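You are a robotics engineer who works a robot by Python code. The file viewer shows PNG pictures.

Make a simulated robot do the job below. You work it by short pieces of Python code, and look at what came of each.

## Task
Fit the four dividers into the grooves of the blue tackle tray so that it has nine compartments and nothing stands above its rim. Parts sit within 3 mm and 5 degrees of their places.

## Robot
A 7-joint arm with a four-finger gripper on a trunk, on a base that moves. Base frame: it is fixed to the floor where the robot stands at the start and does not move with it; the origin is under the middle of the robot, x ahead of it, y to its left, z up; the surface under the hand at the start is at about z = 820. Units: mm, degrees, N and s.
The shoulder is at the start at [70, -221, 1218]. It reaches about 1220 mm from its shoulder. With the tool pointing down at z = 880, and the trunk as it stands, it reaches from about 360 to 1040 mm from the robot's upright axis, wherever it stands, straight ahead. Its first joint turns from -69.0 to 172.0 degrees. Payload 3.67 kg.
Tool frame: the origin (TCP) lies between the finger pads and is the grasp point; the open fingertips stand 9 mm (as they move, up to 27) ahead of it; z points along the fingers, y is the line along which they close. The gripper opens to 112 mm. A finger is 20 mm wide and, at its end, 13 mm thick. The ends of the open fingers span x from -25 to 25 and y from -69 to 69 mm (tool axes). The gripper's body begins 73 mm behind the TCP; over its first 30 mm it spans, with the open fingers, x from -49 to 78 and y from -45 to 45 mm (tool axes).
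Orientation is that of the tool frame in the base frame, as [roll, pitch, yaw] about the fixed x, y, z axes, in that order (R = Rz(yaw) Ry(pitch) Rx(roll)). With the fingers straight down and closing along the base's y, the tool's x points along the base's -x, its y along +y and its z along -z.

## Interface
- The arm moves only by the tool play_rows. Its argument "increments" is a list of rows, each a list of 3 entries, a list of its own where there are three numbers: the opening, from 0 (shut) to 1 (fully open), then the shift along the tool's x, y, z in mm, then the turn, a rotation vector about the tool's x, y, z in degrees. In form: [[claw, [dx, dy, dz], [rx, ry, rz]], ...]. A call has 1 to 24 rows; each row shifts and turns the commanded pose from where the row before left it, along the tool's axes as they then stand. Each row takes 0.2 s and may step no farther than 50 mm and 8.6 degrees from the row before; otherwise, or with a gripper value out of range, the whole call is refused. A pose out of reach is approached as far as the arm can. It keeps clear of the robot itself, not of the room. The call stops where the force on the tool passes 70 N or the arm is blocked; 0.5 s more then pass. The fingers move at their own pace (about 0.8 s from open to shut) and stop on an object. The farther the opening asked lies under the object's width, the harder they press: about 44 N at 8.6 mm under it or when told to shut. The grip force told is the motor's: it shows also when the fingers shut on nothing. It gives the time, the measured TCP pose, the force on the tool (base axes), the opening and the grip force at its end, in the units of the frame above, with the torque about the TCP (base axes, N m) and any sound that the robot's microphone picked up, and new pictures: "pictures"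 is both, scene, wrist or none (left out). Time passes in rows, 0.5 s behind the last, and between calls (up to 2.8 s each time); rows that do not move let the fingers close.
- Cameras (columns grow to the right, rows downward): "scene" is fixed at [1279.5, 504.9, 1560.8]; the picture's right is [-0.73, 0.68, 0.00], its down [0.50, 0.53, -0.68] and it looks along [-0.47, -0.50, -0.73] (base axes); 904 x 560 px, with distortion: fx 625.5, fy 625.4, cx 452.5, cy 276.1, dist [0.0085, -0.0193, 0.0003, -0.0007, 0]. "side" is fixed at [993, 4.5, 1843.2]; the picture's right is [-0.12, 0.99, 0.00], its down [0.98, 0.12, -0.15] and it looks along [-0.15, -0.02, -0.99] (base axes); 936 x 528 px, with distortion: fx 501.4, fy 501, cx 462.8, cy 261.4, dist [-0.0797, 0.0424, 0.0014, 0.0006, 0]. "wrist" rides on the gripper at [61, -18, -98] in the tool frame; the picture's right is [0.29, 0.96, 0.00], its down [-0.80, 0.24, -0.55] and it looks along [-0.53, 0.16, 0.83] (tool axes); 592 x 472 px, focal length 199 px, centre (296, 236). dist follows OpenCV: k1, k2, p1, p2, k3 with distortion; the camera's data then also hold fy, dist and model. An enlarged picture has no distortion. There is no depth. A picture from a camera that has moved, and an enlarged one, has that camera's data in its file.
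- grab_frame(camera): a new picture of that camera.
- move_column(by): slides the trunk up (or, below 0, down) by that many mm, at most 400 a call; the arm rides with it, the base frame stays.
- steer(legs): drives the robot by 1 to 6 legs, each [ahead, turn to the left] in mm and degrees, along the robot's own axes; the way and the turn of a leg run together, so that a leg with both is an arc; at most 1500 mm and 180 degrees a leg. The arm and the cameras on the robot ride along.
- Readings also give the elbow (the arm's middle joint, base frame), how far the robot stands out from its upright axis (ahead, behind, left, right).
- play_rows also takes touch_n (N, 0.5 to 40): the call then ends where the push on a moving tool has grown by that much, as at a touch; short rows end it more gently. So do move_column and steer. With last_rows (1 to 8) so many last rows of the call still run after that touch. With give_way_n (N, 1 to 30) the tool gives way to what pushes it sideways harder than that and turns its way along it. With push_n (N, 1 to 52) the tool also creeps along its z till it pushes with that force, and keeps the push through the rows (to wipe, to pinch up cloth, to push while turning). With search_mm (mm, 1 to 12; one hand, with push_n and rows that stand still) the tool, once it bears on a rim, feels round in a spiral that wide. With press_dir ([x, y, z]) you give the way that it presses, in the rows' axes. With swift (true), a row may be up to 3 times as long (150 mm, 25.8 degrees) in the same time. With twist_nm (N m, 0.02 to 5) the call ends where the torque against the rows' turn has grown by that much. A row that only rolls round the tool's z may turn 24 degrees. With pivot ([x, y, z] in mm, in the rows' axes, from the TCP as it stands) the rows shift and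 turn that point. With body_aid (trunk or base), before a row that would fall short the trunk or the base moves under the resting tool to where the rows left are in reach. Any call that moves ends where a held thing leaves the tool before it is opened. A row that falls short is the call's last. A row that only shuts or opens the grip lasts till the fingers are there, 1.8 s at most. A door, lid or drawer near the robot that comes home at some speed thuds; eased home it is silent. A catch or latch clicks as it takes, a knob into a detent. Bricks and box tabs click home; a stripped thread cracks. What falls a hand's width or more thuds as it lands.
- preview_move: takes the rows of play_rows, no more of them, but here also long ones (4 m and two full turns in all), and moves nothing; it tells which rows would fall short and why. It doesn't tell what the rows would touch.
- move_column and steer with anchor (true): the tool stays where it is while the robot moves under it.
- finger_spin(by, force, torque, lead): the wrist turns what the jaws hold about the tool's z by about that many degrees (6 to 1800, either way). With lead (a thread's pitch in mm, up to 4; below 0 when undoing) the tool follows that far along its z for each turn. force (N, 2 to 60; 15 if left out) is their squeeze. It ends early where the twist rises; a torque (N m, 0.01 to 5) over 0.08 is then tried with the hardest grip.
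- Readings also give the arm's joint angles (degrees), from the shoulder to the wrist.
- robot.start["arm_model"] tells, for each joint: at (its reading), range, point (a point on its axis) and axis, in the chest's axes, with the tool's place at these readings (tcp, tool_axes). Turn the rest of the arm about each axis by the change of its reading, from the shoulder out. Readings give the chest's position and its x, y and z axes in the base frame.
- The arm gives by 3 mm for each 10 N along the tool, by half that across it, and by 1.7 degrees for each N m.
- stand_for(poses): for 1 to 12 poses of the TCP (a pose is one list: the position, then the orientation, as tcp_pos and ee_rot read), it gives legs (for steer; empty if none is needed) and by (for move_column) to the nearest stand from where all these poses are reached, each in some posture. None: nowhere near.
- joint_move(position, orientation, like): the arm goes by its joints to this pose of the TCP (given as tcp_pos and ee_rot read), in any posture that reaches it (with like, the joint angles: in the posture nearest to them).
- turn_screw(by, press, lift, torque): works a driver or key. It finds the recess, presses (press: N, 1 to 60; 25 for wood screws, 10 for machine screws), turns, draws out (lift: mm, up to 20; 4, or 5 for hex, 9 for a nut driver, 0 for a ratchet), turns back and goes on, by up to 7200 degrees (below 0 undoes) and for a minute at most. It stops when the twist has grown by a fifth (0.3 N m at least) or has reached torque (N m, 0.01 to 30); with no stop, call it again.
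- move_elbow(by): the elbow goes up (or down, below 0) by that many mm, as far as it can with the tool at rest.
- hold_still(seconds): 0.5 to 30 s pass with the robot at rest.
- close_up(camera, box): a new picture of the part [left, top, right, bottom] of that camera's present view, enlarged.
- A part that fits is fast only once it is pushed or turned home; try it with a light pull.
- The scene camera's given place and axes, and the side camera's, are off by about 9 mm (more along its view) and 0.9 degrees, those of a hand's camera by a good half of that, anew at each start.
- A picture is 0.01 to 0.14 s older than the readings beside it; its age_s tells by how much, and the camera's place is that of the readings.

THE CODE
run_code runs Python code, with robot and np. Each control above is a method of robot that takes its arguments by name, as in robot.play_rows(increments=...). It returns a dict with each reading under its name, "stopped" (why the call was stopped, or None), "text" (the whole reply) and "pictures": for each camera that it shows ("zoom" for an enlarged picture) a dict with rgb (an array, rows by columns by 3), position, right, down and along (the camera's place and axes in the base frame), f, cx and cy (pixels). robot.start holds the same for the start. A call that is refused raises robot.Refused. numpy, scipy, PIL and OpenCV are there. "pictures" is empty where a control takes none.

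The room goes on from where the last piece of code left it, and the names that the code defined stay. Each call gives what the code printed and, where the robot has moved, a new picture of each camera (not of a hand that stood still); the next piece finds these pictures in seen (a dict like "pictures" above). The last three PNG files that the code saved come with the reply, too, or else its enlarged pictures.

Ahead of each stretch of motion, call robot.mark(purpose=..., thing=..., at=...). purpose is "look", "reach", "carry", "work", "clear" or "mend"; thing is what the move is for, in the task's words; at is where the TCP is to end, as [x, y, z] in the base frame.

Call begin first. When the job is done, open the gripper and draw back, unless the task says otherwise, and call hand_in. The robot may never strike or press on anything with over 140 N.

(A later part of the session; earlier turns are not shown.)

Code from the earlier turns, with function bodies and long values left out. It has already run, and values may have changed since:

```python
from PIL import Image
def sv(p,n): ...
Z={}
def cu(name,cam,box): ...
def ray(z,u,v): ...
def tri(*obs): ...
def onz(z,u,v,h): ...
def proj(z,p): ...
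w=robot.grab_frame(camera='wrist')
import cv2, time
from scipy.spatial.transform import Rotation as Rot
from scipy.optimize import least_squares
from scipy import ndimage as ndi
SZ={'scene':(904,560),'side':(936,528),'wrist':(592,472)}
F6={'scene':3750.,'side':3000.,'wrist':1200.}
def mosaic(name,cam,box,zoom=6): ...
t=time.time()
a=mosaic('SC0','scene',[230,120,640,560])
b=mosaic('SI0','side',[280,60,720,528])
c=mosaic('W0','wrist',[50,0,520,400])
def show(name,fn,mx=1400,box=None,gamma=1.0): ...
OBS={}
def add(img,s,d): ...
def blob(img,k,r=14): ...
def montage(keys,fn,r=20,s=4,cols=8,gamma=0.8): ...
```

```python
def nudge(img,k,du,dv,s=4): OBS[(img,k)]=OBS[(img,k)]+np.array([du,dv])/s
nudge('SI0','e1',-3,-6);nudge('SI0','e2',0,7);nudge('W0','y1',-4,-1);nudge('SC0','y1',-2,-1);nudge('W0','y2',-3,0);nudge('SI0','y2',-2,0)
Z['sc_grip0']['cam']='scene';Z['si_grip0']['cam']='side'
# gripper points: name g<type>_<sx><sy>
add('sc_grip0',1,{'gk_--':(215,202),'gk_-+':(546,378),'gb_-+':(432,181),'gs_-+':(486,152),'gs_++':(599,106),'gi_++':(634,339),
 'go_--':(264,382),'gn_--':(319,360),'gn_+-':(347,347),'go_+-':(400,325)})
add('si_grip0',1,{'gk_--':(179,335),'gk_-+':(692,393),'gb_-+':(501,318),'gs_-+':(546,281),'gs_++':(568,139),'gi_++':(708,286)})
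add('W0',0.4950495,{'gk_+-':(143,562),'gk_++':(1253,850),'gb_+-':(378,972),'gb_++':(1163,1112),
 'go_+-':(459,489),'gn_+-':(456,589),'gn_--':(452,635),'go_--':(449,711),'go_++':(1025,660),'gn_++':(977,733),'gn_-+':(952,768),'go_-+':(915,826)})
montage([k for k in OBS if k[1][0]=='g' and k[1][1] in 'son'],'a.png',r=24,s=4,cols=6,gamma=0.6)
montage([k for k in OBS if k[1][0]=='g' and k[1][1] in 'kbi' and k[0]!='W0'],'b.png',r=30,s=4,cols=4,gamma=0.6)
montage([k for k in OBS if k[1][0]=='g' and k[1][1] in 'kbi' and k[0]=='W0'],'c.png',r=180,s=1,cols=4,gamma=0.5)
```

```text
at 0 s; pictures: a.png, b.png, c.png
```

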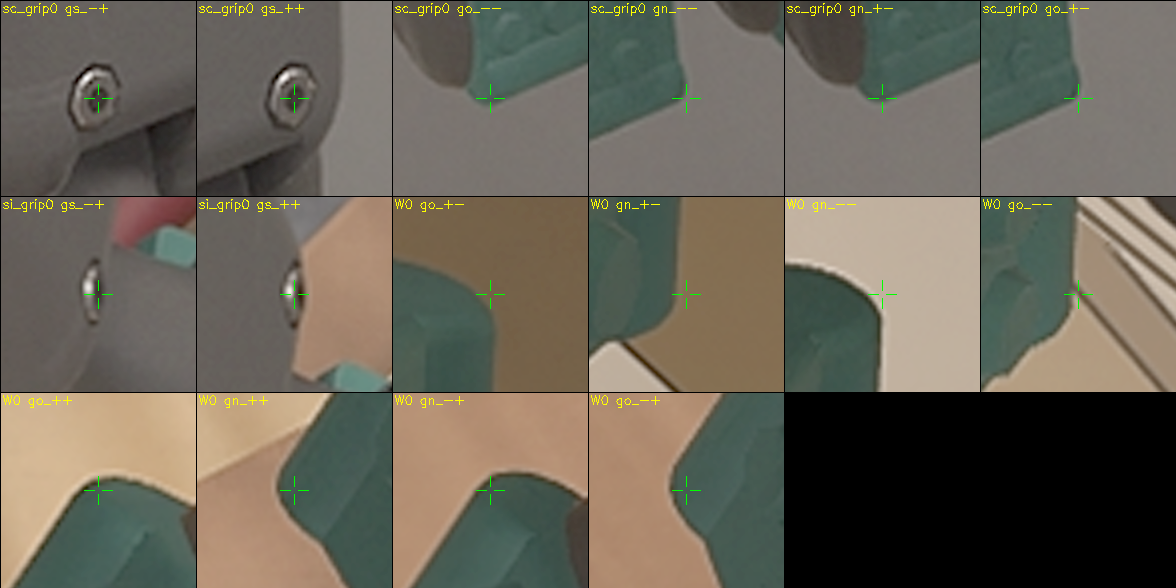

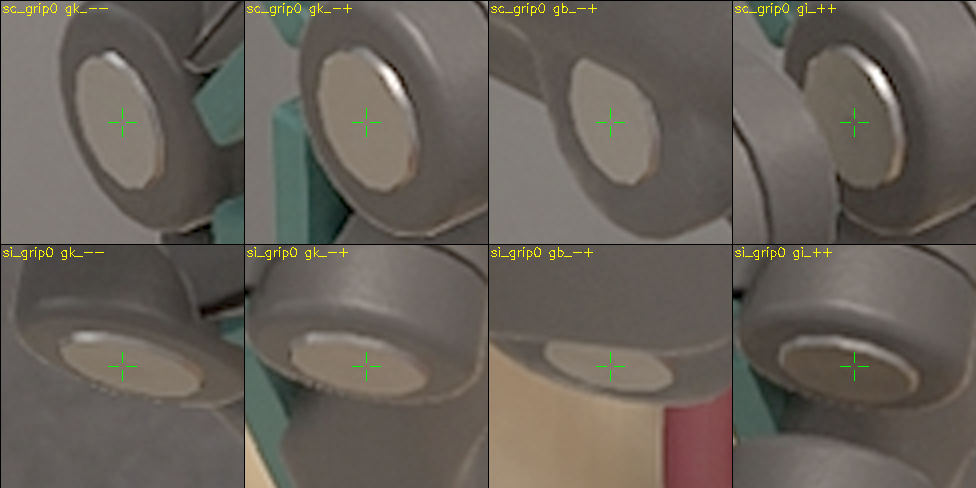

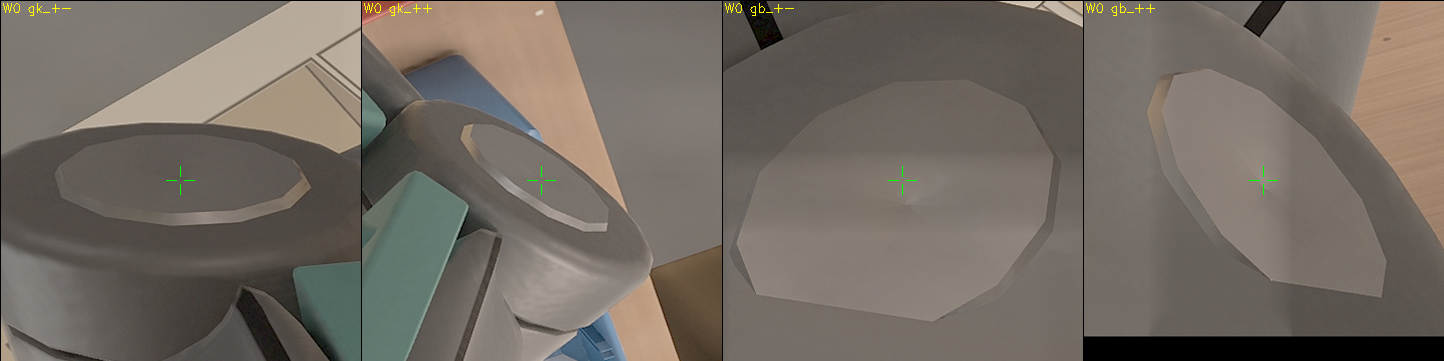

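```python
for a in [('sc_grip0','gk_--',-4,1),('sc_grip0','gk_-+',-3,-2),('sc_grip0','gb_-+',1,-1),('sc_grip0','gi_++',-4,-4),('si_grip0','gk_--',8,2),('si_grip0','gk_-+',-7,2),('si_grip0','gb_-+',-2,0),('si_grip0','gi_++',-7,7),
 ('sc_grip0','gs_-+',0,-1),('sc_grip0','gs_++',3,-2),('si_grip0','gs_-+',1,-2),('si_grip0','gs_++',4,0),('W0','go_+-',2,28),('W0','gn_+-',-14,14),('W0','gn_--',-4,22),('W0','go_--',-8,12),('W0','go_++',-14,0),('W0','gn_++',-14,-6),('W0','gn_-+',-2,-8),('W0','go_-+',-13,-6)]: nudge(*a)
nudge('W0','gk_+-',-3,-10,1);nudge('W0','gk_++',-2,-9,1);nudge('W0','gb_+-',3,25,1);nudge('W0','gb_++',0,3,1)
POSE={}  # pose id -> (p,R)
def rd2pose(r): return np.array(r['tcp_pos'],float),Rot.from_euler('xyz',r['ee_rot'],degrees=True).as_matrix()
POSE['p0']=rd2pose(robot.start);OPEN={'p0':'open'}
for n in ('sc_grip0','si_grip0','W0'): Z[n]['pose']='p0'
def camR(z):
    M=np.stack([z['right'],z['down'],z['along']],1).astype(float);U,_,V=np.linalg.svd(M);return U@V
p,R=POSE['p0'];HE0=(R.T@(Z['W0']['position']-p),R.T@camR(Z['W0']));print(HE0)
SIG={}
X={}  # parameter dict
PRI={}
def par(n,v,s=None):
    if n not in X: X[n]=np.array(v,float)
    if s is not None: PRI[n]=(np.array(v,float),np.array(s,float))
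par('scene',[0]*6,[8,8,12,.8,.8,.8]);par('side',[0]*6,[8,8,12,.8,.8,.8]);par('wrist',[0]*6,[4,4,6,.5,.5,.5])
par('fs',[0,0,0],[.003,.003,.003])
par('ztab',[812.],[15]);par('zbs',[820.],[5])
par('gb',[28,30,-75],[20]*3);par('gs',[20,40,-80],[20]*3)
par('gk@open',[28,62,-36],[20]*3);par('gi',[3.],[5]);par('go@open',[56,9],[.7,.7]);par('gx',[24.5,5.5],[.7,.7])
def rv(a): return Rot.from_rotvec(np.radians(a)).as_matrix()
def tpose(pid,X):
    p,R=POSE[pid];d=X.get('P'+pid,np.zeros(6));return p+d[:3],rv(d[3:])@R
CI={'scene':0,'side':1,'wrist':2}
def handeye(X):
    d=X['wrist'];return HE0[0]+HE0[1]@d[:3],HE0[1]@rv(d[3:])
def campose(z,X):
    c=z['cam'];d=X[c]
    if c=='wrist':
        p,R=tpose(z['pose'],X);hp,hR=handeye(X);return p+R@hp,R@hR,z['f']*(1+X['fs'][2])
    R=camR(z);return z['position']+R@d[:3],R@rv(d[3:]),z['f']*(1+X['fs'][CI[c]])
def C(n):
    z=dict(Z[n]);p,R,f=campose(z,X);z.update(position=p,right=R[:,0],down=R[:,1],along=R[:,2],f=f);return z
def gpt(k,st,X):
    sx=1 if k[3]=='+' else -1;sy=1 if k[4]=='+' else -1;t=k[1]
    if t in'bs': q=X['g'+t]
    elif t=='k': q=X['gk@'+st]; q=np.array([X['gk@open'][0],q[1],q[2]])
    elif t=='i': q=X['gk@'+st]; q=np.array([X['gi'][0],q[1],q[2]])
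    else: q=np.array([X['gx'][0 if t=='o' else 1],*X['go@'+st]])
    return q*[sx,sy,1]
def wpt(img,k,X):
    if k[0]=='g':
        pid=Z[img]['pose'];p,R=tpose(pid,X);return p+R@gpt(k,OPEN[pid],X)
    q=X['X'+k]
    if k[0]=='t': return np.array([q[0],q[1],X['ztab'][0]])
    if k[:2]=='bs': return np.array([q[0],q[1],X['zbs'][0]])
    return q
def bundle(verbose=2.0):
    from collections import Counter
    cnt=Counter(k for _,k in OBS);keys=[(i,k) for i,k in OBS if k[0]=='g' or cnt[k]>1]
    for i,k in keys:
        if 'pose' in Z[i]: par('P'+Z[i]['pose'],[0]*6,[.4,.4,.4,.1,.1,.1])
    for i,k in keys:
        if k[0]!='g' and 'X'+k not in X:
            x,_=tri(*[(C(a),*OBS[(a,b)]) for a,b in keys if b==k]);par('X'+k,x[:2] if (k[0]=='t' or k[:2]=='bs') else x)
    names=list(X);ix=np.cumsum([0]+[len(X[n]) for n in names])
    un=lambda v:{n:v[ix[j]:ix[j+1]] for j,n in enumerate(names)}
    imgs=set(i for i,_ in keys)
    def sg(i,k):
        if (i,k) in SIG: return SIG[(i,k)]
        if k[0]=='g': return (4 if Z[i]['cam']=='wrist' else (2 if k[1] in 'on' else 1))
        return 0.6
    def res(v,raw=False):
        Y=un(v);cp={i:campose(Z[i],Y) for i in imgs};r=[]
        for i,k in keys:
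            p,R,f=cp[i];q=R.T@(wpt(i,k,Y)-p);e=np.array([Z[i]['cx']+f*q[0]/q[2],Z[i]['cy']+f*q[1]/q[2]])-OBS[(i,k)]
            r.append(e if raw else e/sg(i,k))
        if raw: return r
        for n,(m,s) in PRI.items(): r.append((Y[n]-m)/s)
        return np.concatenate(r)
    s=least_squares(res,np.concatenate([X[n] for n in names]),loss='soft_l1',f_scale=2.5,x_scale='jac')
    X.update({k:v.copy() for k,v in un(s.x).items()});sd=un(np.sqrt(np.diag(np.linalg.pinv(s.jac.T@s.jac))))
    r=res(s.x,True);print('cost',s.cost,'n',len(keys))
    for (i,k),e in zip(keys,r):
        if np.linalg.norm(e)/sg(i,k)>verbose: print('  res',i,k,e)
    return sd
sd=bundle()
for n in X:
    if n[0]!='X' or n[1]=='s': print(n,X[n] if n!='fs' else X[n]*1000,sd[n])
print(handeye(X))
```

```text
(array([ 59.07, -18.63, -96.23]), array([[ 0.29, -0.8 , -0.53],
       [ 0.96,  0.24,  0.16],
       [ 0.  , -0.56,  0.83]]))
cost 848.024831126326 n 82
  res SC0 t8 [0.08 5.21]
  res SI0 t8 [ -78.73 -120.85]
scene [ -6.72  -2.95 -17.33   0.67  -0.77   0.28] [2.16 2.58 7.47 0.04 0.09 0.09]
side [ 2.15 -1.98  5.46 -0.42 -0.26  0.04] [1.91 1.89 5.87 0.08 0.06 0.12]
wrist [ 2.84 -3.76 -3.38  0.05 -0.18 -0.55] [0.16 0.46 1.07 0.11 0.07 0.07]
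fs [-0.18 -0.54 -1.04] [0. 0. 0.]
ztab [820.34] [1.94]
zbs [828.51] [1.87]
gb [ 26.3   27.78 -76.97] [0.3  0.24 0.94]
gs [ 19.01  40.87 -86.29] [0.19 0.39 0.99]
gk@open [ 26.48  68.95 -39.21] [0.28 0.49 0.82]
gi [3.47] [0.3]
go@open [56.06  9.18] [0.41 0.69]
gx [24.55  5.28] [0.25 0.21]
Pp0 [-0.01  0.   -0.06 -0.07 -0.06  0.01] [0.4  0.4  0.4  0.06 0.08 0.1 ]
Xscr1 [1108.56   98.    826.45] [3.04 2.56 1.93]
Xscr2 [1056.65  135.32  826.46] [2.72 2.77 1.93]
(array([ 64.68, -17.36, -96.94]), array([[ 0.29, -0.79, -0.53],
       [ 0.96,  0.25,  0.16],
       [ 0.01, -0.56,  0.83]]))
at 0 s; pictures: none, as the robot has not moved
```

```python
OBS[('SI0','t11')]=OBS.pop(('SI0','t8'));X.pop('Xt8')
par('ztab',[820.],[4]);par('zbs',[828.],[15])
sd=bundle()
for n in X:
    if n[0]!='X' or n[1]=='s': print(n,X[n] if n!='fs' else X[n]*1000,sd[n])
show('SC0','a.png',box=[560,1340,1220,2420],gamma=.8)
show('SC0','b.png',box=[1200,1230,2180,2360],gamma=.7)
show('SI0','c.png',box=[1070,1690,1800,2420],gamma=.8)
```

```text
cost 9.44881174261323 n 82
scene [ -7.14  -4.3  -14.36   0.66  -0.76   0.27] [2.14 2.4  7.08 0.03 0.09 0.09]
side [ 1.29 -2.53  7.51 -0.42 -0.24  0.04] [1.84 1.83 5.64 0.08 0.06 0.12]
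wrist [ 2.83 -3.69 -3.21  0.05 -0.18 -0.55] [0.16 0.46 1.05 0.11 0.07 0.07]
fs [-0.76 -0.8  -0.84] [0. 0. 0.]
ztab [821.15] [1.79]
zbs [829.33] [1.74]
gb [ 26.25  27.71 -76.91] [0.3  0.23 0.93]
gs [ 18.96  40.74 -86.19] [0.19 0.38 0.98]
gk@open [ 26.43  68.76 -39.25] [0.27 0.46 0.81]
gi [3.45] [0.3]
go@open [55.93  9.06] [0.39 0.68]
gx [24.49  5.26] [0.25 0.2 ]
Pp0 [-0.01  0.01 -0.02 -0.06 -0.06  0.01] [0.4  0.4  0.4  0.06 0.08 0.1 ]
Xscr1 [1107.49   97.17  827.39] [2.87 2.43 1.79]
Xscr2 [1055.72  134.39  827.42] [2.58 2.62 1.79]
a.png scale 1.2962962962962963
b.png scale 1.238938053097345
c.png scale 1.917808219178082
at 0 s; pictures: a.png, b.png, c.png
```

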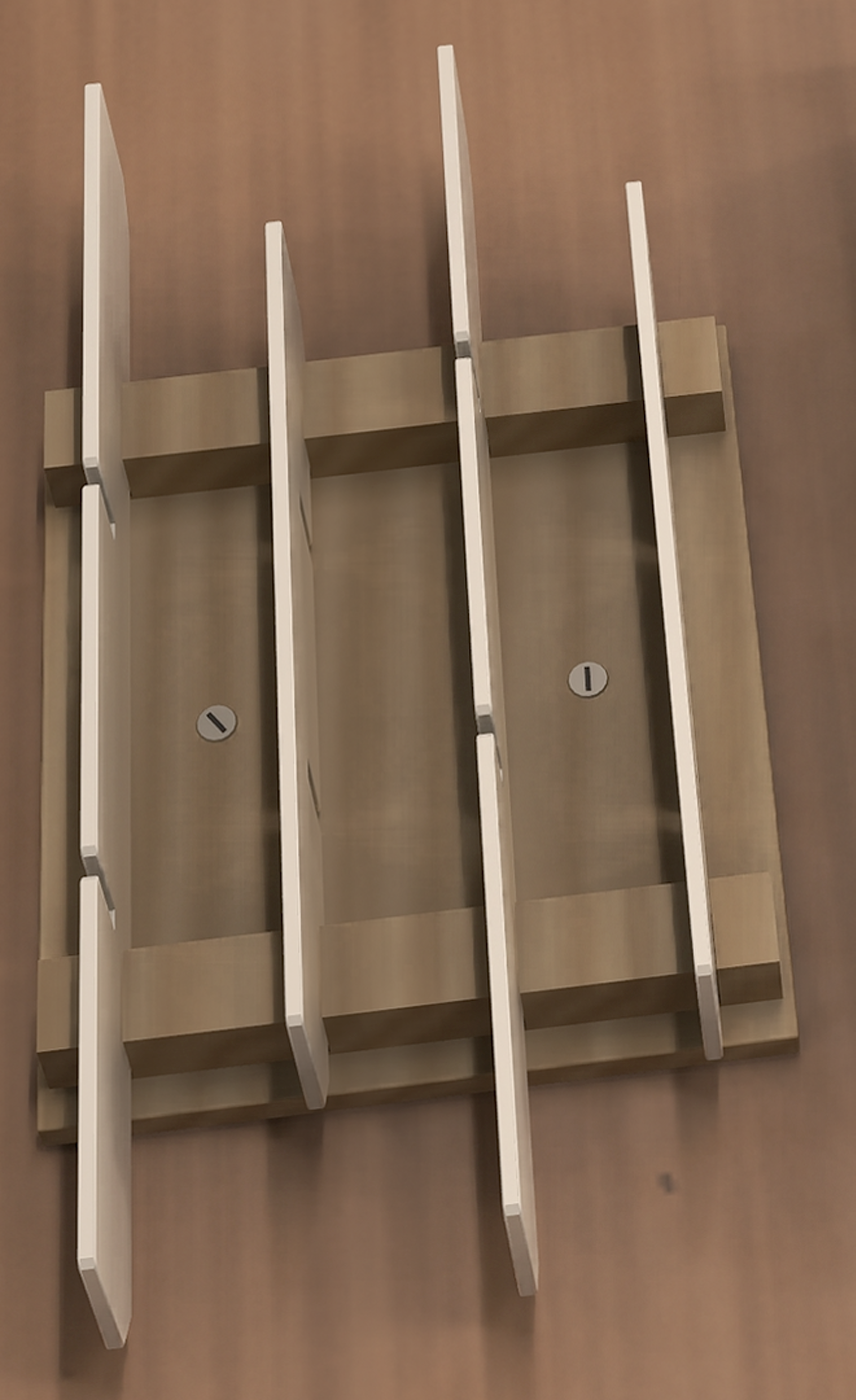

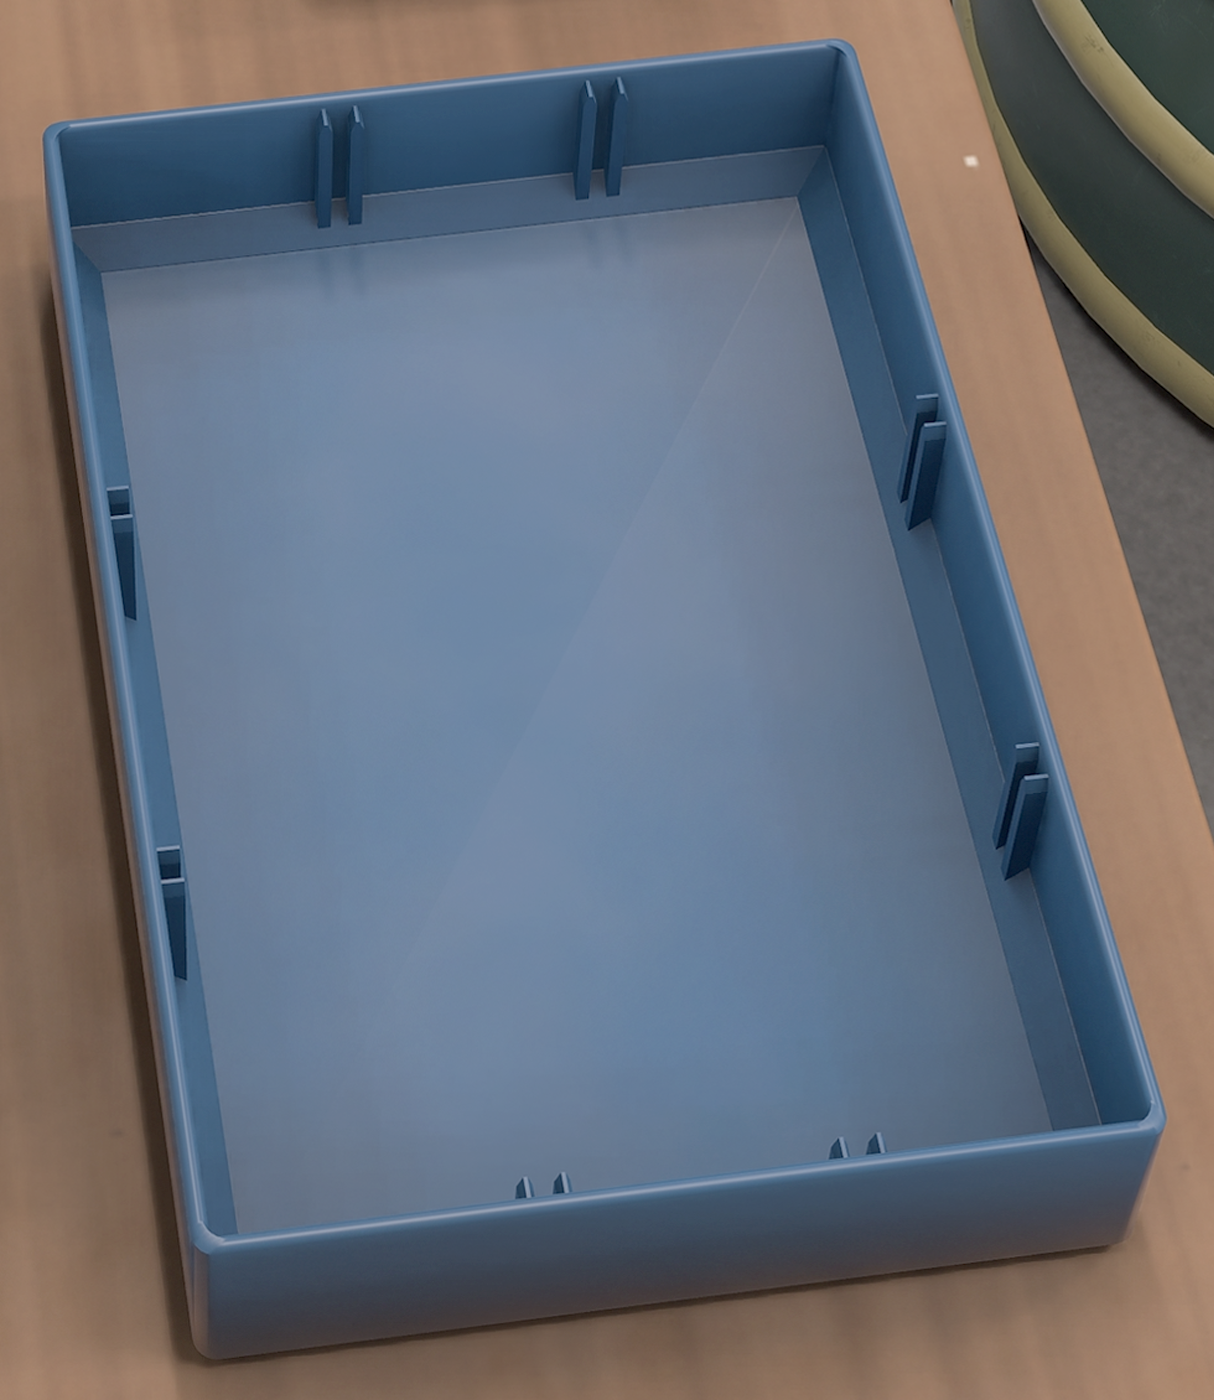

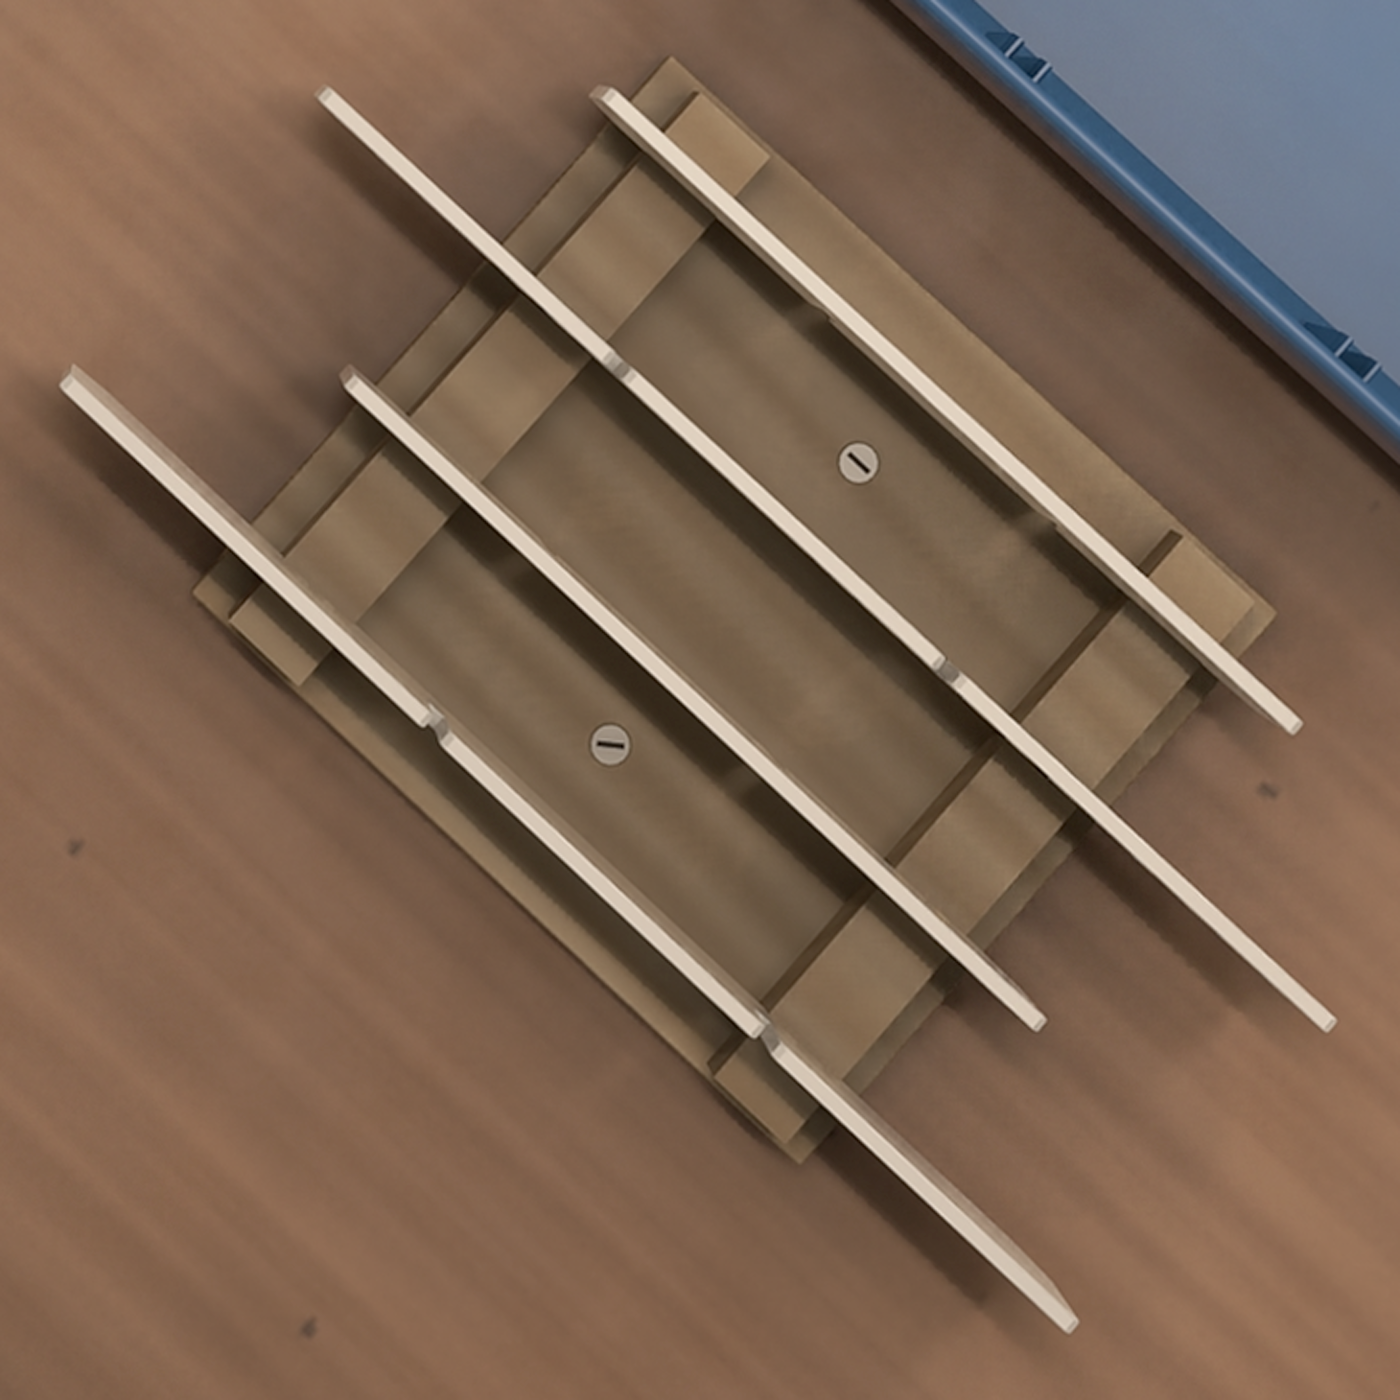

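```python
def addb(img,s,o,d):
    for k,(u,v) in d.items(): OBS[(img,k)]=np.array([(u+.5)/s-.5+o[0],(v+.5)/s-.5+o[1]])
addb('SC0',1.2962962963,(560,1340),dict(L1f=(93,85),L1n=(86.5,1257),S1f=(273.5,223),S1n=(294,1014),L2f=(445.5,46),L2n=(512.5,1204),S2f=(633.5,182),S2n=(704,964),
  L1a=(91,457),L1b=(91,486),L1c=(89,845),L1d=(88.5,877),L2a=(461.5,331),L2b=(463,359),L2c=(483.5,704),L2d=(485,735)))
addb('SI0',1.917808219,(1070,1690),dict(L1f=(69,385),L1n=(1070,1324),S1f=(351,383),S1n=(1037,1021),L2f=(327,96),L2n=(1327,1022),S2f=(610,96),S2n=(1294,725),
  L1a=(426,720),L1b=(447,740),L1c=(757,1030),L1d=(778,1050),L2a=(608,357),L2b=(629,376),L2c=(938,661),L2d=(959,681)))
# rib tips (inner ends)
addb('SC0',1.238938053,(1200,1230),dict(rF1=(325,123),rF2=(358,119),rF3=(590,94),rF4=(622,90),rN1=(526,1178),rN2=(563,1173),rN3=(841,1137),rN4=(878,1133),
 rL1=(128,488),rL2=(133,516),rL3=(179,847),rL4=(184,880),rR1=(917,397),rR2=(925,425),rR3=(1017,746),rR4=(1026,778)))
for k in [k for i,k in OBS if k[0]=='r']:
    OBS[('SI0',k)]=proj(C('SI0'),onz(C('SC0'),*OBS[('SC0',k)],861))
montage([k for k in OBS if k[1][0] in 'LS'],'a.png',r=12,s=6,cols=8)
montage([k for k in OBS if k[1][0] in 'r'],'b.png',r=14,s=6,cols=8,gamma=.6)
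```

```text
at 0 s; pictures: a.png, b.png
```

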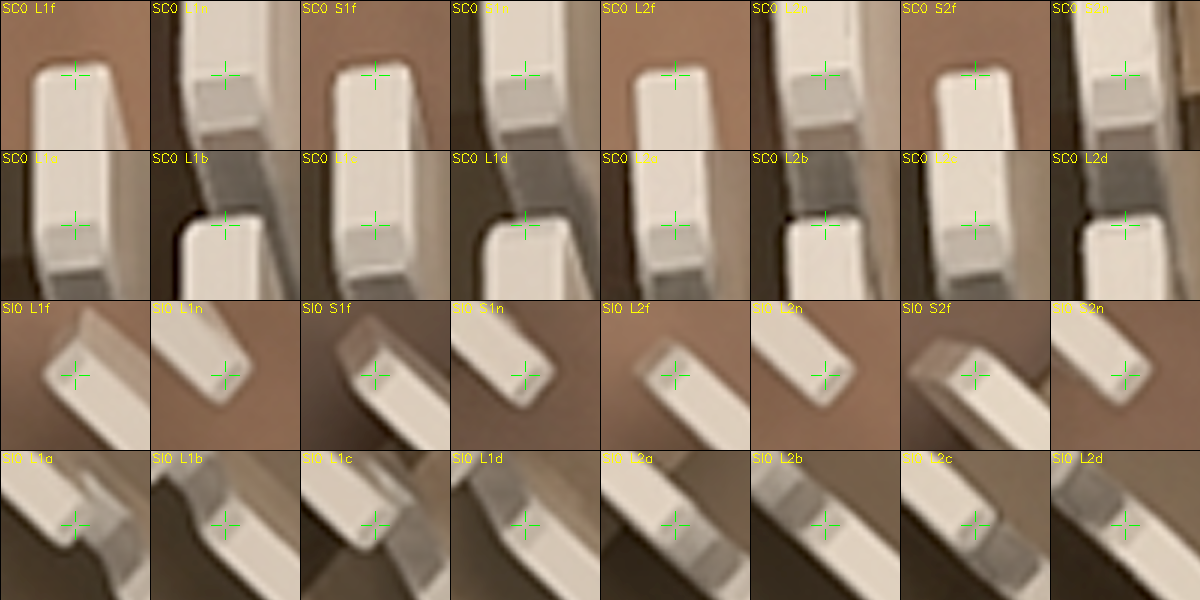

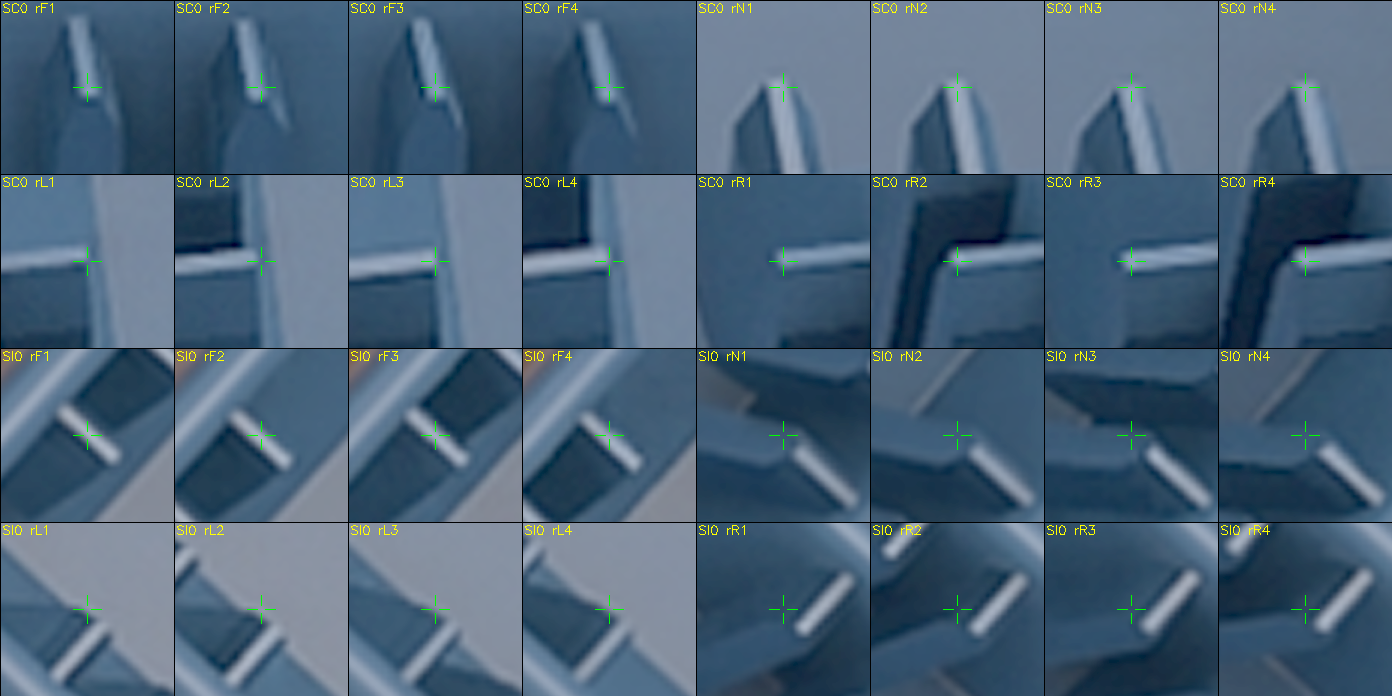

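```python
def nud(img,s,d):
    for k,(a,b) in d.items(): nudge(img,k,a,b,s)
nud('SC0',6,dict(L1f=(-2,-9),S1f=(-1,-9),L2f=(-2,-6),S2f=(-2,-5),L1n=(-4,1),S1n=(-2,0),L2n=(-3,-2),S2n=(-4,0),L1a=(-5,0),L1b=(-1,-8),L1c=(-5,0),L1d=(2,-5),L2a=(-3,0),L2b=(-2,-8),L2c=(-5,1),L2d=(0,-8),
 rF1=(2,11),rF2=(-5,14),rF3=(0,13),rF4=(-3,14),rN1=(-5,-6),rN2=(-2,-5),rN3=(-3,-3),rN4=(1,-5),rL1=(0,-4),rL2=(-4,-3),rL3=(0,0),rL4=(0,-3),rR1=(-6,-3),rR2=(-5,-5),rR3=(-8,1),rR4=(-8,-3)))
nud('SI0',6,dict(L1f=(-1,1),S1f=(-2,-2),L2f=(1,2),S2f=(-8,-6),L1n=(-3,-2),S1n=(0,1),L2n=(0,0),S2n=(-3,-3),L1a=(-7,-8),L1b=(2,2),L1c=(-4,-5),L1d=(2,0),L2a=(-1,-2),L2b=(1,3),L2c=(-7,-6),L2d=(0,0),
 rF1=(31,26),rF2=(27,31),rF3=(30,28),rF4=(29,33),rN1=(13,15),rN2=(15,14),rN3=(17,14),rN4=(17,13),rL1=(17,19),rL2=(17,21),rL3=(19,19),rL4=(15,19),rR1=(17,23),rR2=(17,24),rR3=(14,22),rR4=(15,21)))
for k in OBS:
    if k[1][0] in 'LSr': SIG[k]=0.8
sd=bundle()
TH=np.radians(54.25);A=np.array([np.cos(TH),np.sin(TH),0]);B=np.array([-np.sin(TH),np.cos(TH),0]);UP=np.array([0,0,1.]);RW=np.stack([A,B,UP],1)
def W(p): return np.array(p)@RW
def Wi(q): return np.array(q)@RW.T
def rep():
    for k in X:
        if k[0]=='X' and k[1] in 'LSr': print(k[1:],W(X[k]))
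rep();print(X['ztab'])
```

```text
cost 12.02304583279428 n 146
L1f [ 616.09 -857.95  866.25]
L1n [ 835.67 -857.93  865.82]
S1f [ 650.1  -826.16  865.26]
S1n [ 800.79 -826.03  865.89]
L2f [ 615.87 -794.21  866.13]
L2n [ 835.59 -794.08  865.67]
S2f [ 649.97 -762.39  865.27]
S2n [ 800.67 -762.23  865.64]
L1a [ 695.14 -857.98  865.92]
L1b [ 700.5  -857.9   865.81]
L1c [ 767.83 -857.88  866.18]
L1d [ 772.93 -857.82  865.58]
L2a [ 678.48 -794.24  866.52]
L2b [ 683.42 -794.26  865.79]
L2c [ 750.74 -794.17  865.73]
L2d [ 755.91 -794.1   865.45]
rF1 [ 618.41 -661.08  863.01]
rF2 [ 618.33 -654.93  862.89]
rF3 [ 618.33 -609.28  862.95]
rF4 [ 618.33 -603.15  863.08]
rN1 [ 833.28 -660.78  862.73]
rN2 [ 833.26 -654.62  862.73]
rN3 [ 833.15 -608.95  862.75]
rN4 [ 833.22 -602.75  862.78]
rL1 [ 694.99 -708.66  862.93]
rL2 [ 701.06 -708.61  863.  ]
rL3 [ 767.65 -708.6   862.86]
rL4 [ 773.75 -708.57  862.8 ]
rR1 [ 694.78 -563.34  863.13]
rR2 [ 700.96 -563.35  863.28]
rR3 [ 767.4  -563.23  862.76]
rR4 [ 773.6  -563.25  862.98]
[821.17]
at 0 s; pictures: none, as the robot has not moved
```

```python
def rect(img,o,ex,ey,xr,yr,s=6,gamma=1,grid=10,stretch=False):
    z=C(img) if isinstance(img,str) else img
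    xs=np.arange(xr[0],xr[1],1/s);ys=np.arange(yr[1],yr[0],-1/s)
    Pp=np.array(o)+xs[None,:,None]*ex+ys[:,None,None]*ey
    uv=proj(z,Pp).astype(np.float32)
    im=cv2.remap(z['rgb'],uv[...,0],uv[...,1],cv2.INTER_CUBIC)
    im=np.ascontiguousarray((255*(im/255.)**gamma).astype(np.uint8))
    if grid:
        for x in np.arange(np.ceil(xr[0]/grid)*grid,xr[1],grid):
            u=int(round((x-xr[0])*s));cv2.line(im,(u,0),(u,8),(0,255,0),1);cv2.line(im,(u,len(ys)-8),(u,len(ys)),(0,255,0),1);cv2.putText(im,'%g'%x,(u-12,20),0,.38,(255,255,0),1)
        for y in np.arange(np.ceil(yr[0]/grid)*grid,yr[1],grid):
            v=int(round((yr[1]-y)*s));cv2.line(im,(0,v),(8,v),(0,255,0),1);cv2.putText(im,'%g'%y,(10,v+4),0,.38,(255,255,0),1)
    return im
def save(im,fn): Image.fromarray(im).save(fn)
save(np.vstack([rect('SC0',Wi([725.4,-826.1+1.3,0]),A,UP,(-115,115),(818,872)),rect('SI0',Wi([725.4,-826.1+1.3,0]),A,UP,(-115,115),(818,872)),rect('SI0',Wi([725.3,-762.3-1.3,0]),A,UP,(-115,115),(818,872)),rect('SC0',Wi([725.9,-857.9+1.3,0]),A,UP,(-115,115),(818,872))]),'a.png')
save(np.vstack([rect('W0',Wi([725.4,b+1.3,0]),A,UP,(-115,115),(818,872)) for b in (-857.9,-826.1,-794.2)]),'b.png')
save(np.vstack([rect('SI0',Wi([725.4,0,827]),A,B,(-85,85),(-840,-745),s=8,gamma=.7),rect('SC0',Wi([725.4,0,827]),A,B,(-85,85),(-840,-745),s=8,gamma=.7)]),'c.png')
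```

```text
at 0 s; pictures: a.png, b.png, c.png
```

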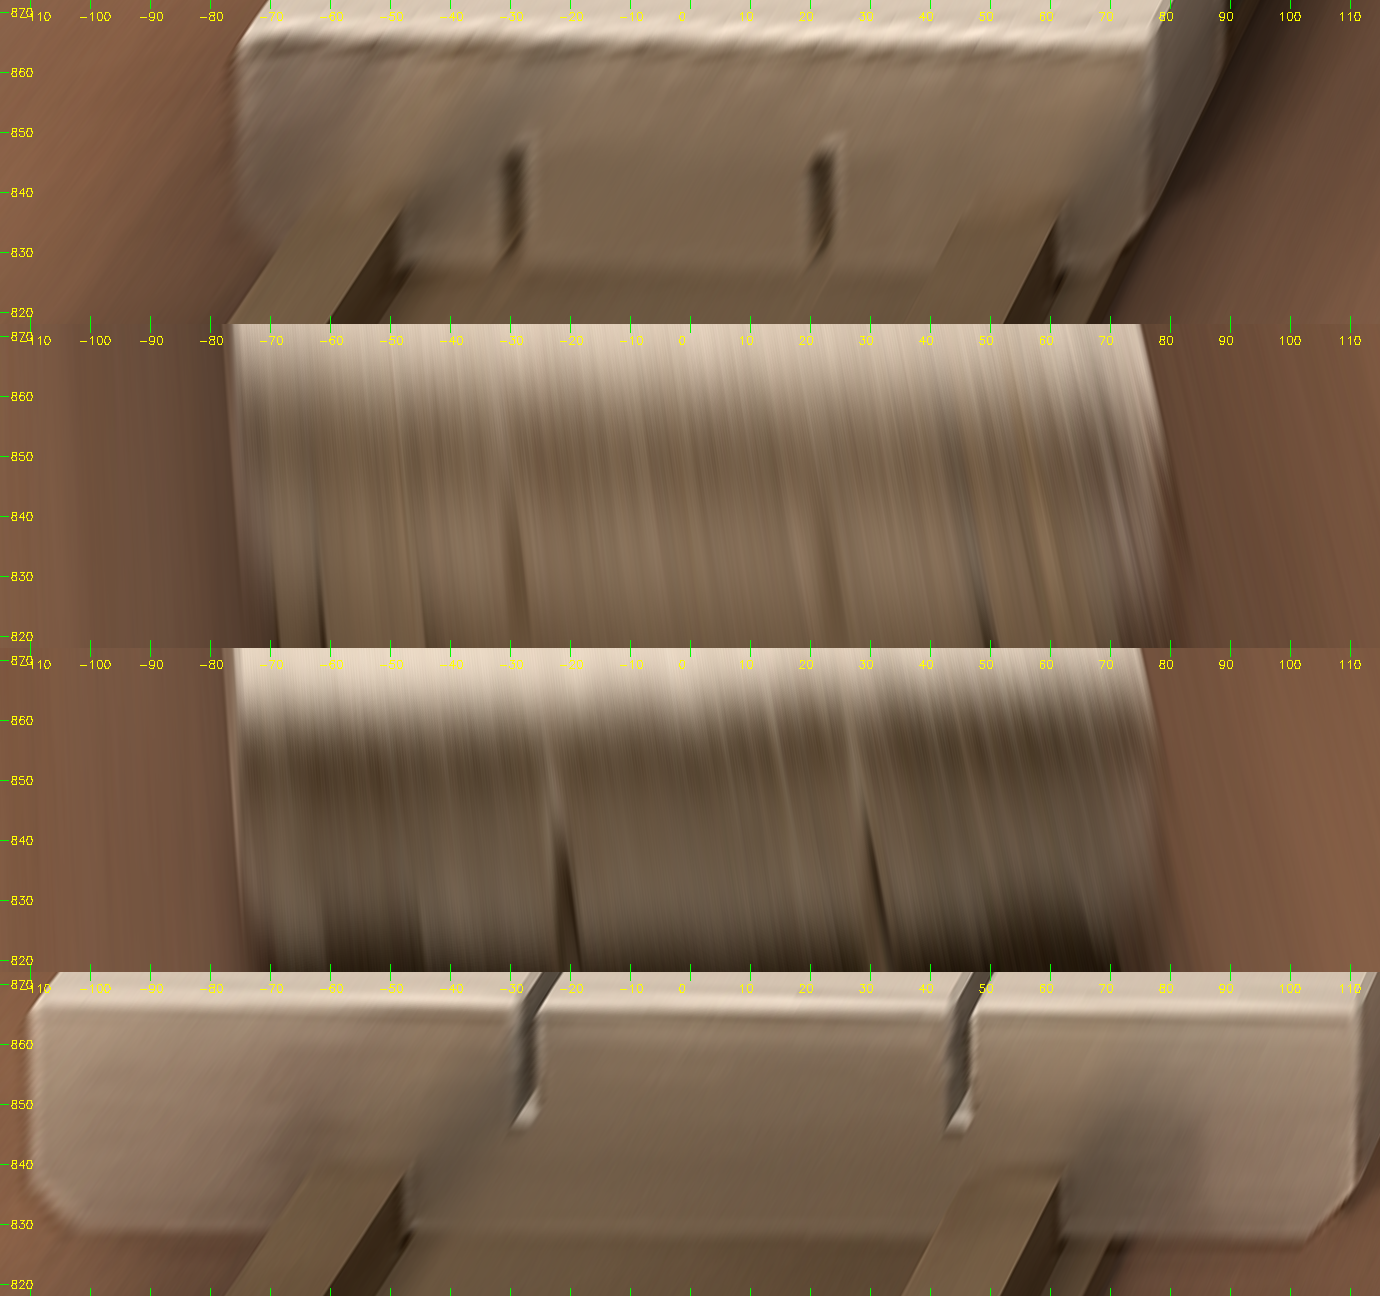

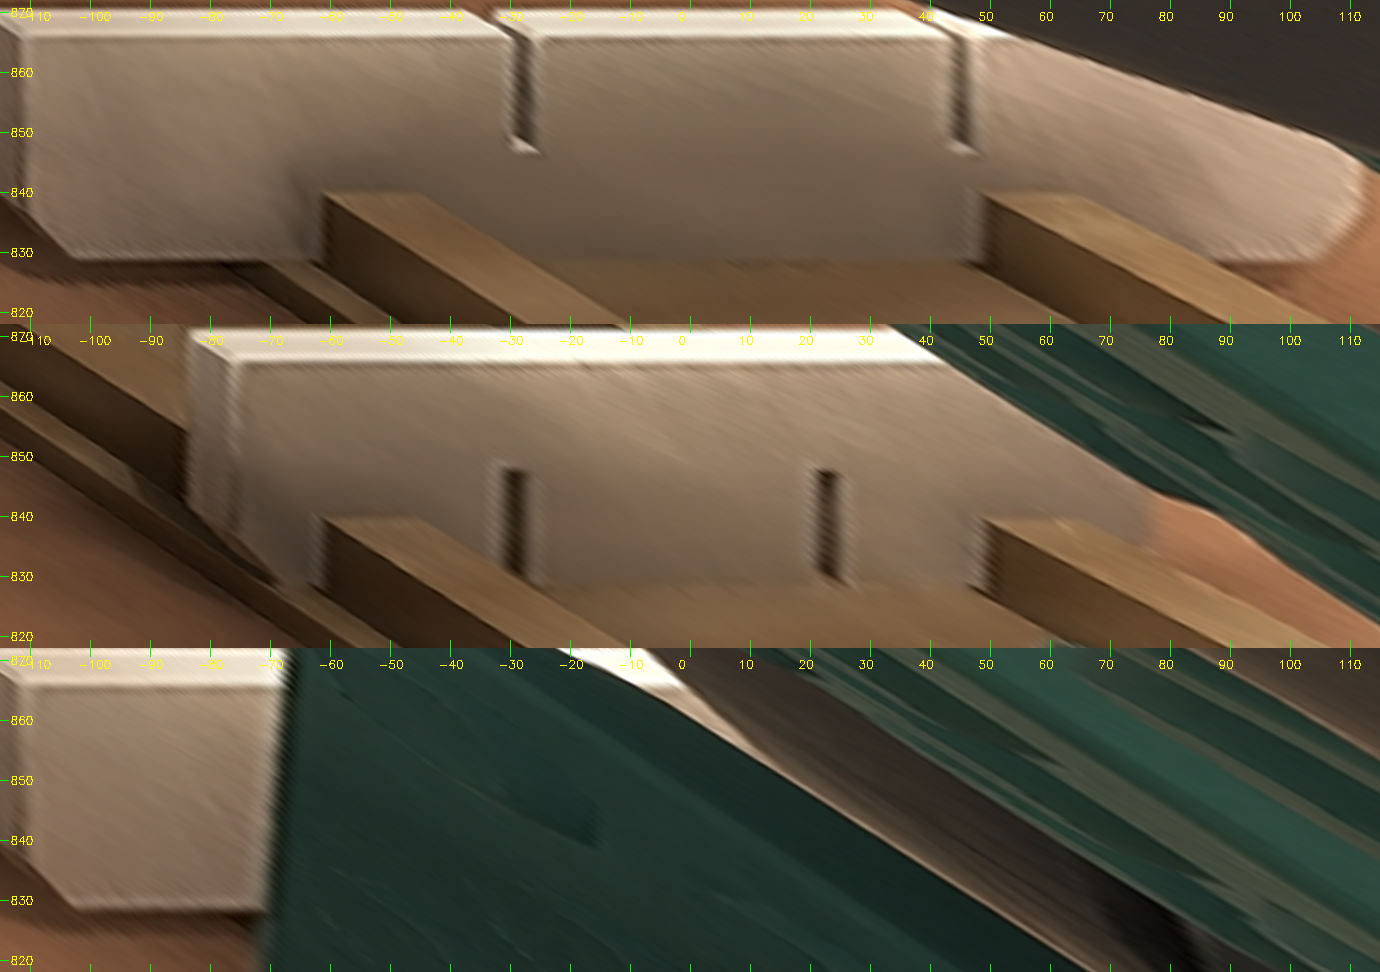

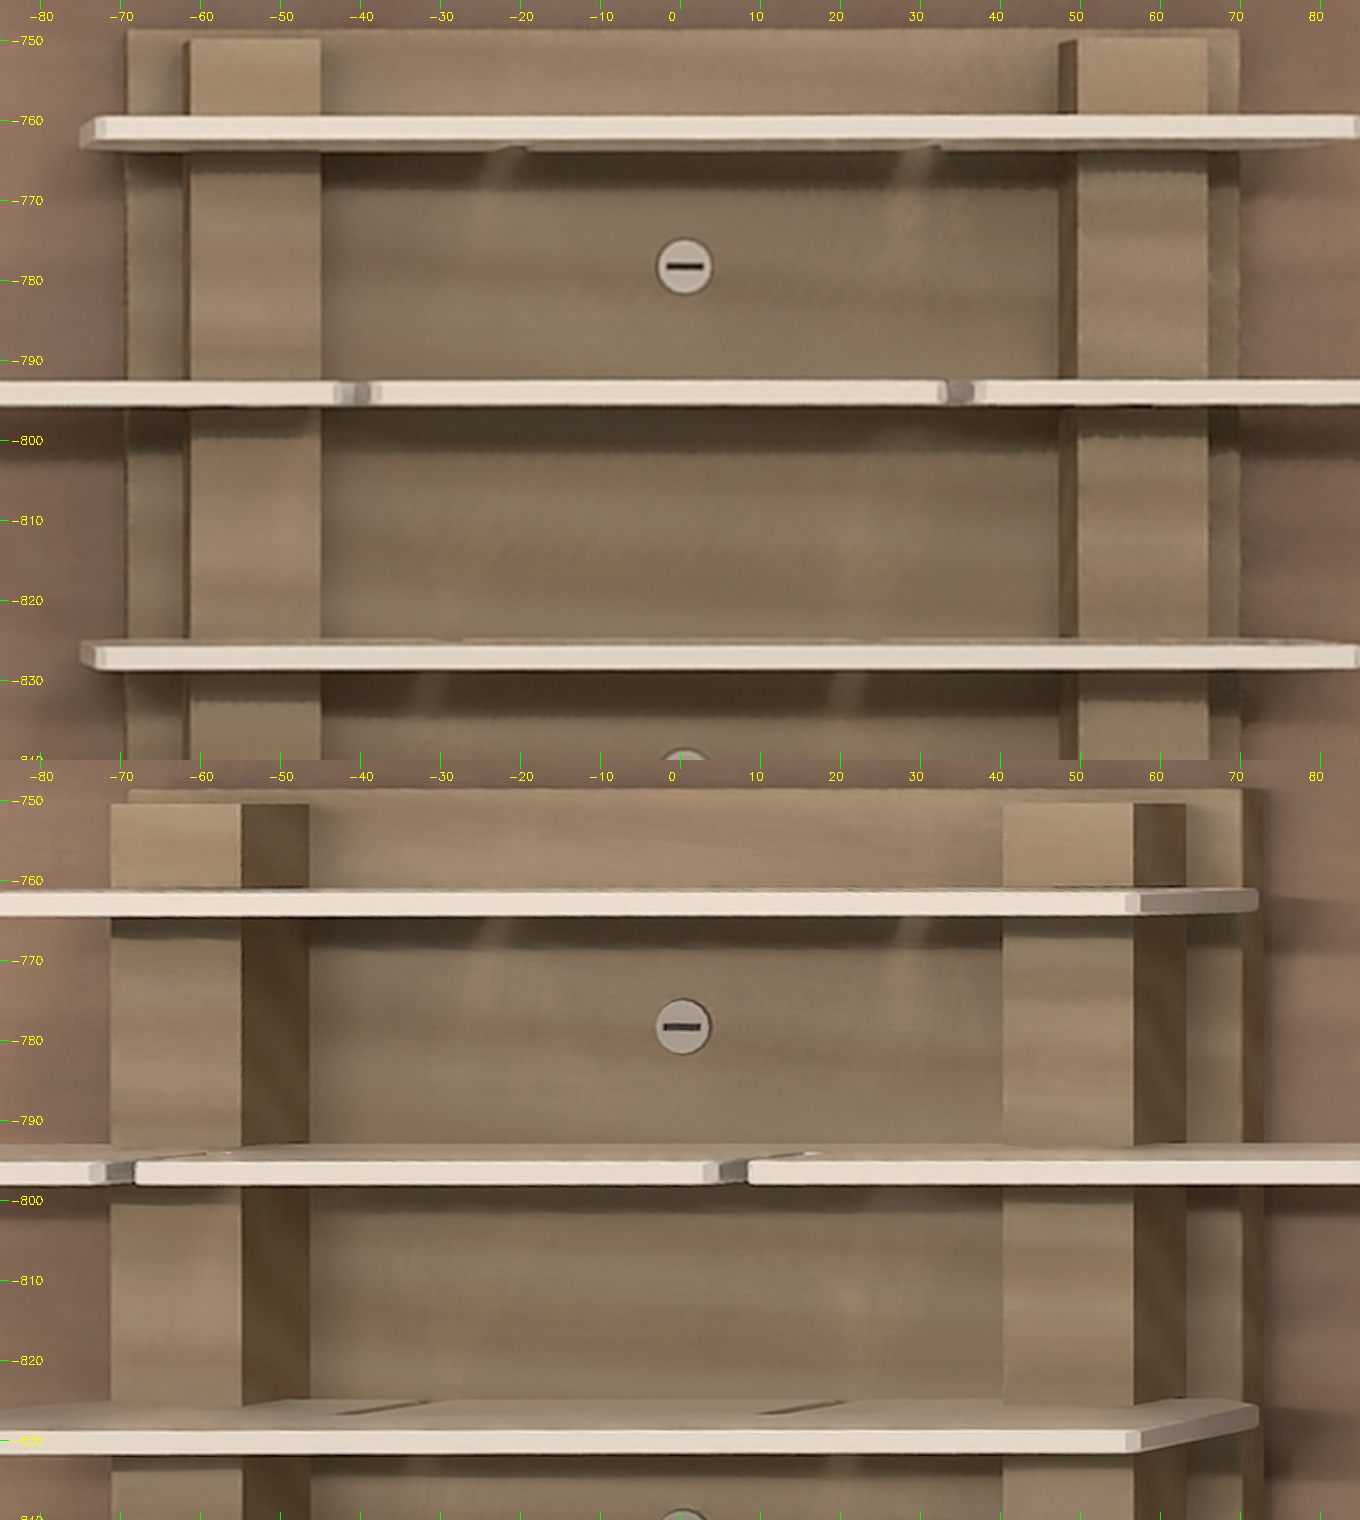

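```python
si=C('SI0');s_=0.4852686308
for n,(u,v) in dict(edge1=(275,45),edge2=(1230,883),back1=(300,1000),back2=(730,1392),other=(1310,775)).items(): print(n,W(onz(si,u/s_,v/s_,821)))
print('board top',W(tri((C('SC0'),55/.5295,188/.5295),(si,236/s_,891/s_))[0]),'foot',W(tri((C('SC0'),485/.5295,571/.5295),(si,468/s_,709/s_))[0]))
def Rpsi(psi): return rv([0,0,psi])@np.diag([1.,-1,-1])
def rows_from(p,R,way):
    out=[]
    for g,q,S in way:
        out.append([float(g),[float(x) for x in R.T@(q-p)],[float(x) for x in np.degrees(Rot.from_matrix(R.T@S).as_rotvec())]]);p,R=q,S
    return out
def arc(l,t):
    t=np.radians(t);return np.array([l*np.sin(t)/t,l*(1-np.cos(t))/t,0])
def emu(q,phi,seq):
    Rb=rv([0,0,phi]);way=[(.2,Rb.T@(Wi(w)-q),Rpsi(ps-phi)) for w,ps in seq]
    r=robot.preview_move(increments=rows_from(*POSE['p0'],way));return r
P=54.25
seqC=[((600,-780,1000),130),((726,-858,930),P),((726,-858,872),P),((726,-858,940),P),((726,-606,930),P),((726,-606,870),P),((726,-794,930),P),((726,-794,872),P),((726,-794,950),P),((726,-720,950),P-90),((726,-658,950),P-180),((726,-658,870),P-180),((704,-762,930),P-180),((704,-762,872),P-180),((698,-658,870),P-90)]
seqB=seqC[:9]+[((726,-720,950),P+90),((726,-606,950),P+180),((726,-606,870),P+180)]
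for l,t in [(200,22),(170,15),(230,35)]:
    q=arc(l,t);print(l,t,q,W(q),'elbow',W(q+rv([0,0,t])@np.array([366,-509,1535])))
    for nm,sq in (('C',seqC),('B',seqB)): print(nm,emu(q,t,sq)['text'])
print(robot.stand_for(poses=[[*Wi(w).tolist(),180,0,ps] for w,ps in [seqC[2],seqC[5],seqC[11],seqC[13]]])['text'])
```

```text
edge1 [  40.31 -523.35  821.  ]
edge2 [ 951.47 -522.29  821.  ]
back1 [  536.74 -1009.81   821.  ]
back2 [ 916.55 -998.39  821.  ]
other [ 946.05 -427.49  821.  ]
board top [ 487.08 -938.96 1083.35] foot [ 486.31 -788.57  826.02]
200 22 [195.12  37.93   0.  ] [ 144.78 -136.2     0.  ] elbow [ 182.71 -761.97 1535.  ]
C every row is in reach
B every row is in reach
170 15 [168.06  22.13   0.  ] [ 116.15 -123.47    0.  ] elbow [  77.53 -749.21 1535.  ]
C every row is in reach
B every row is in reach
230 35 [215.96  68.09   0.  ] [ 181.44 -135.48    0.  ] elbow [ 359.16 -736.69 1535.  ]
C every row is in reach
B every row is in reach
legs: [[0.0, 14.0], [309.2, 0.0], [0.0, -14.0]]
by: 0.0
at 0 s; pictures: scene, wrist, side
```

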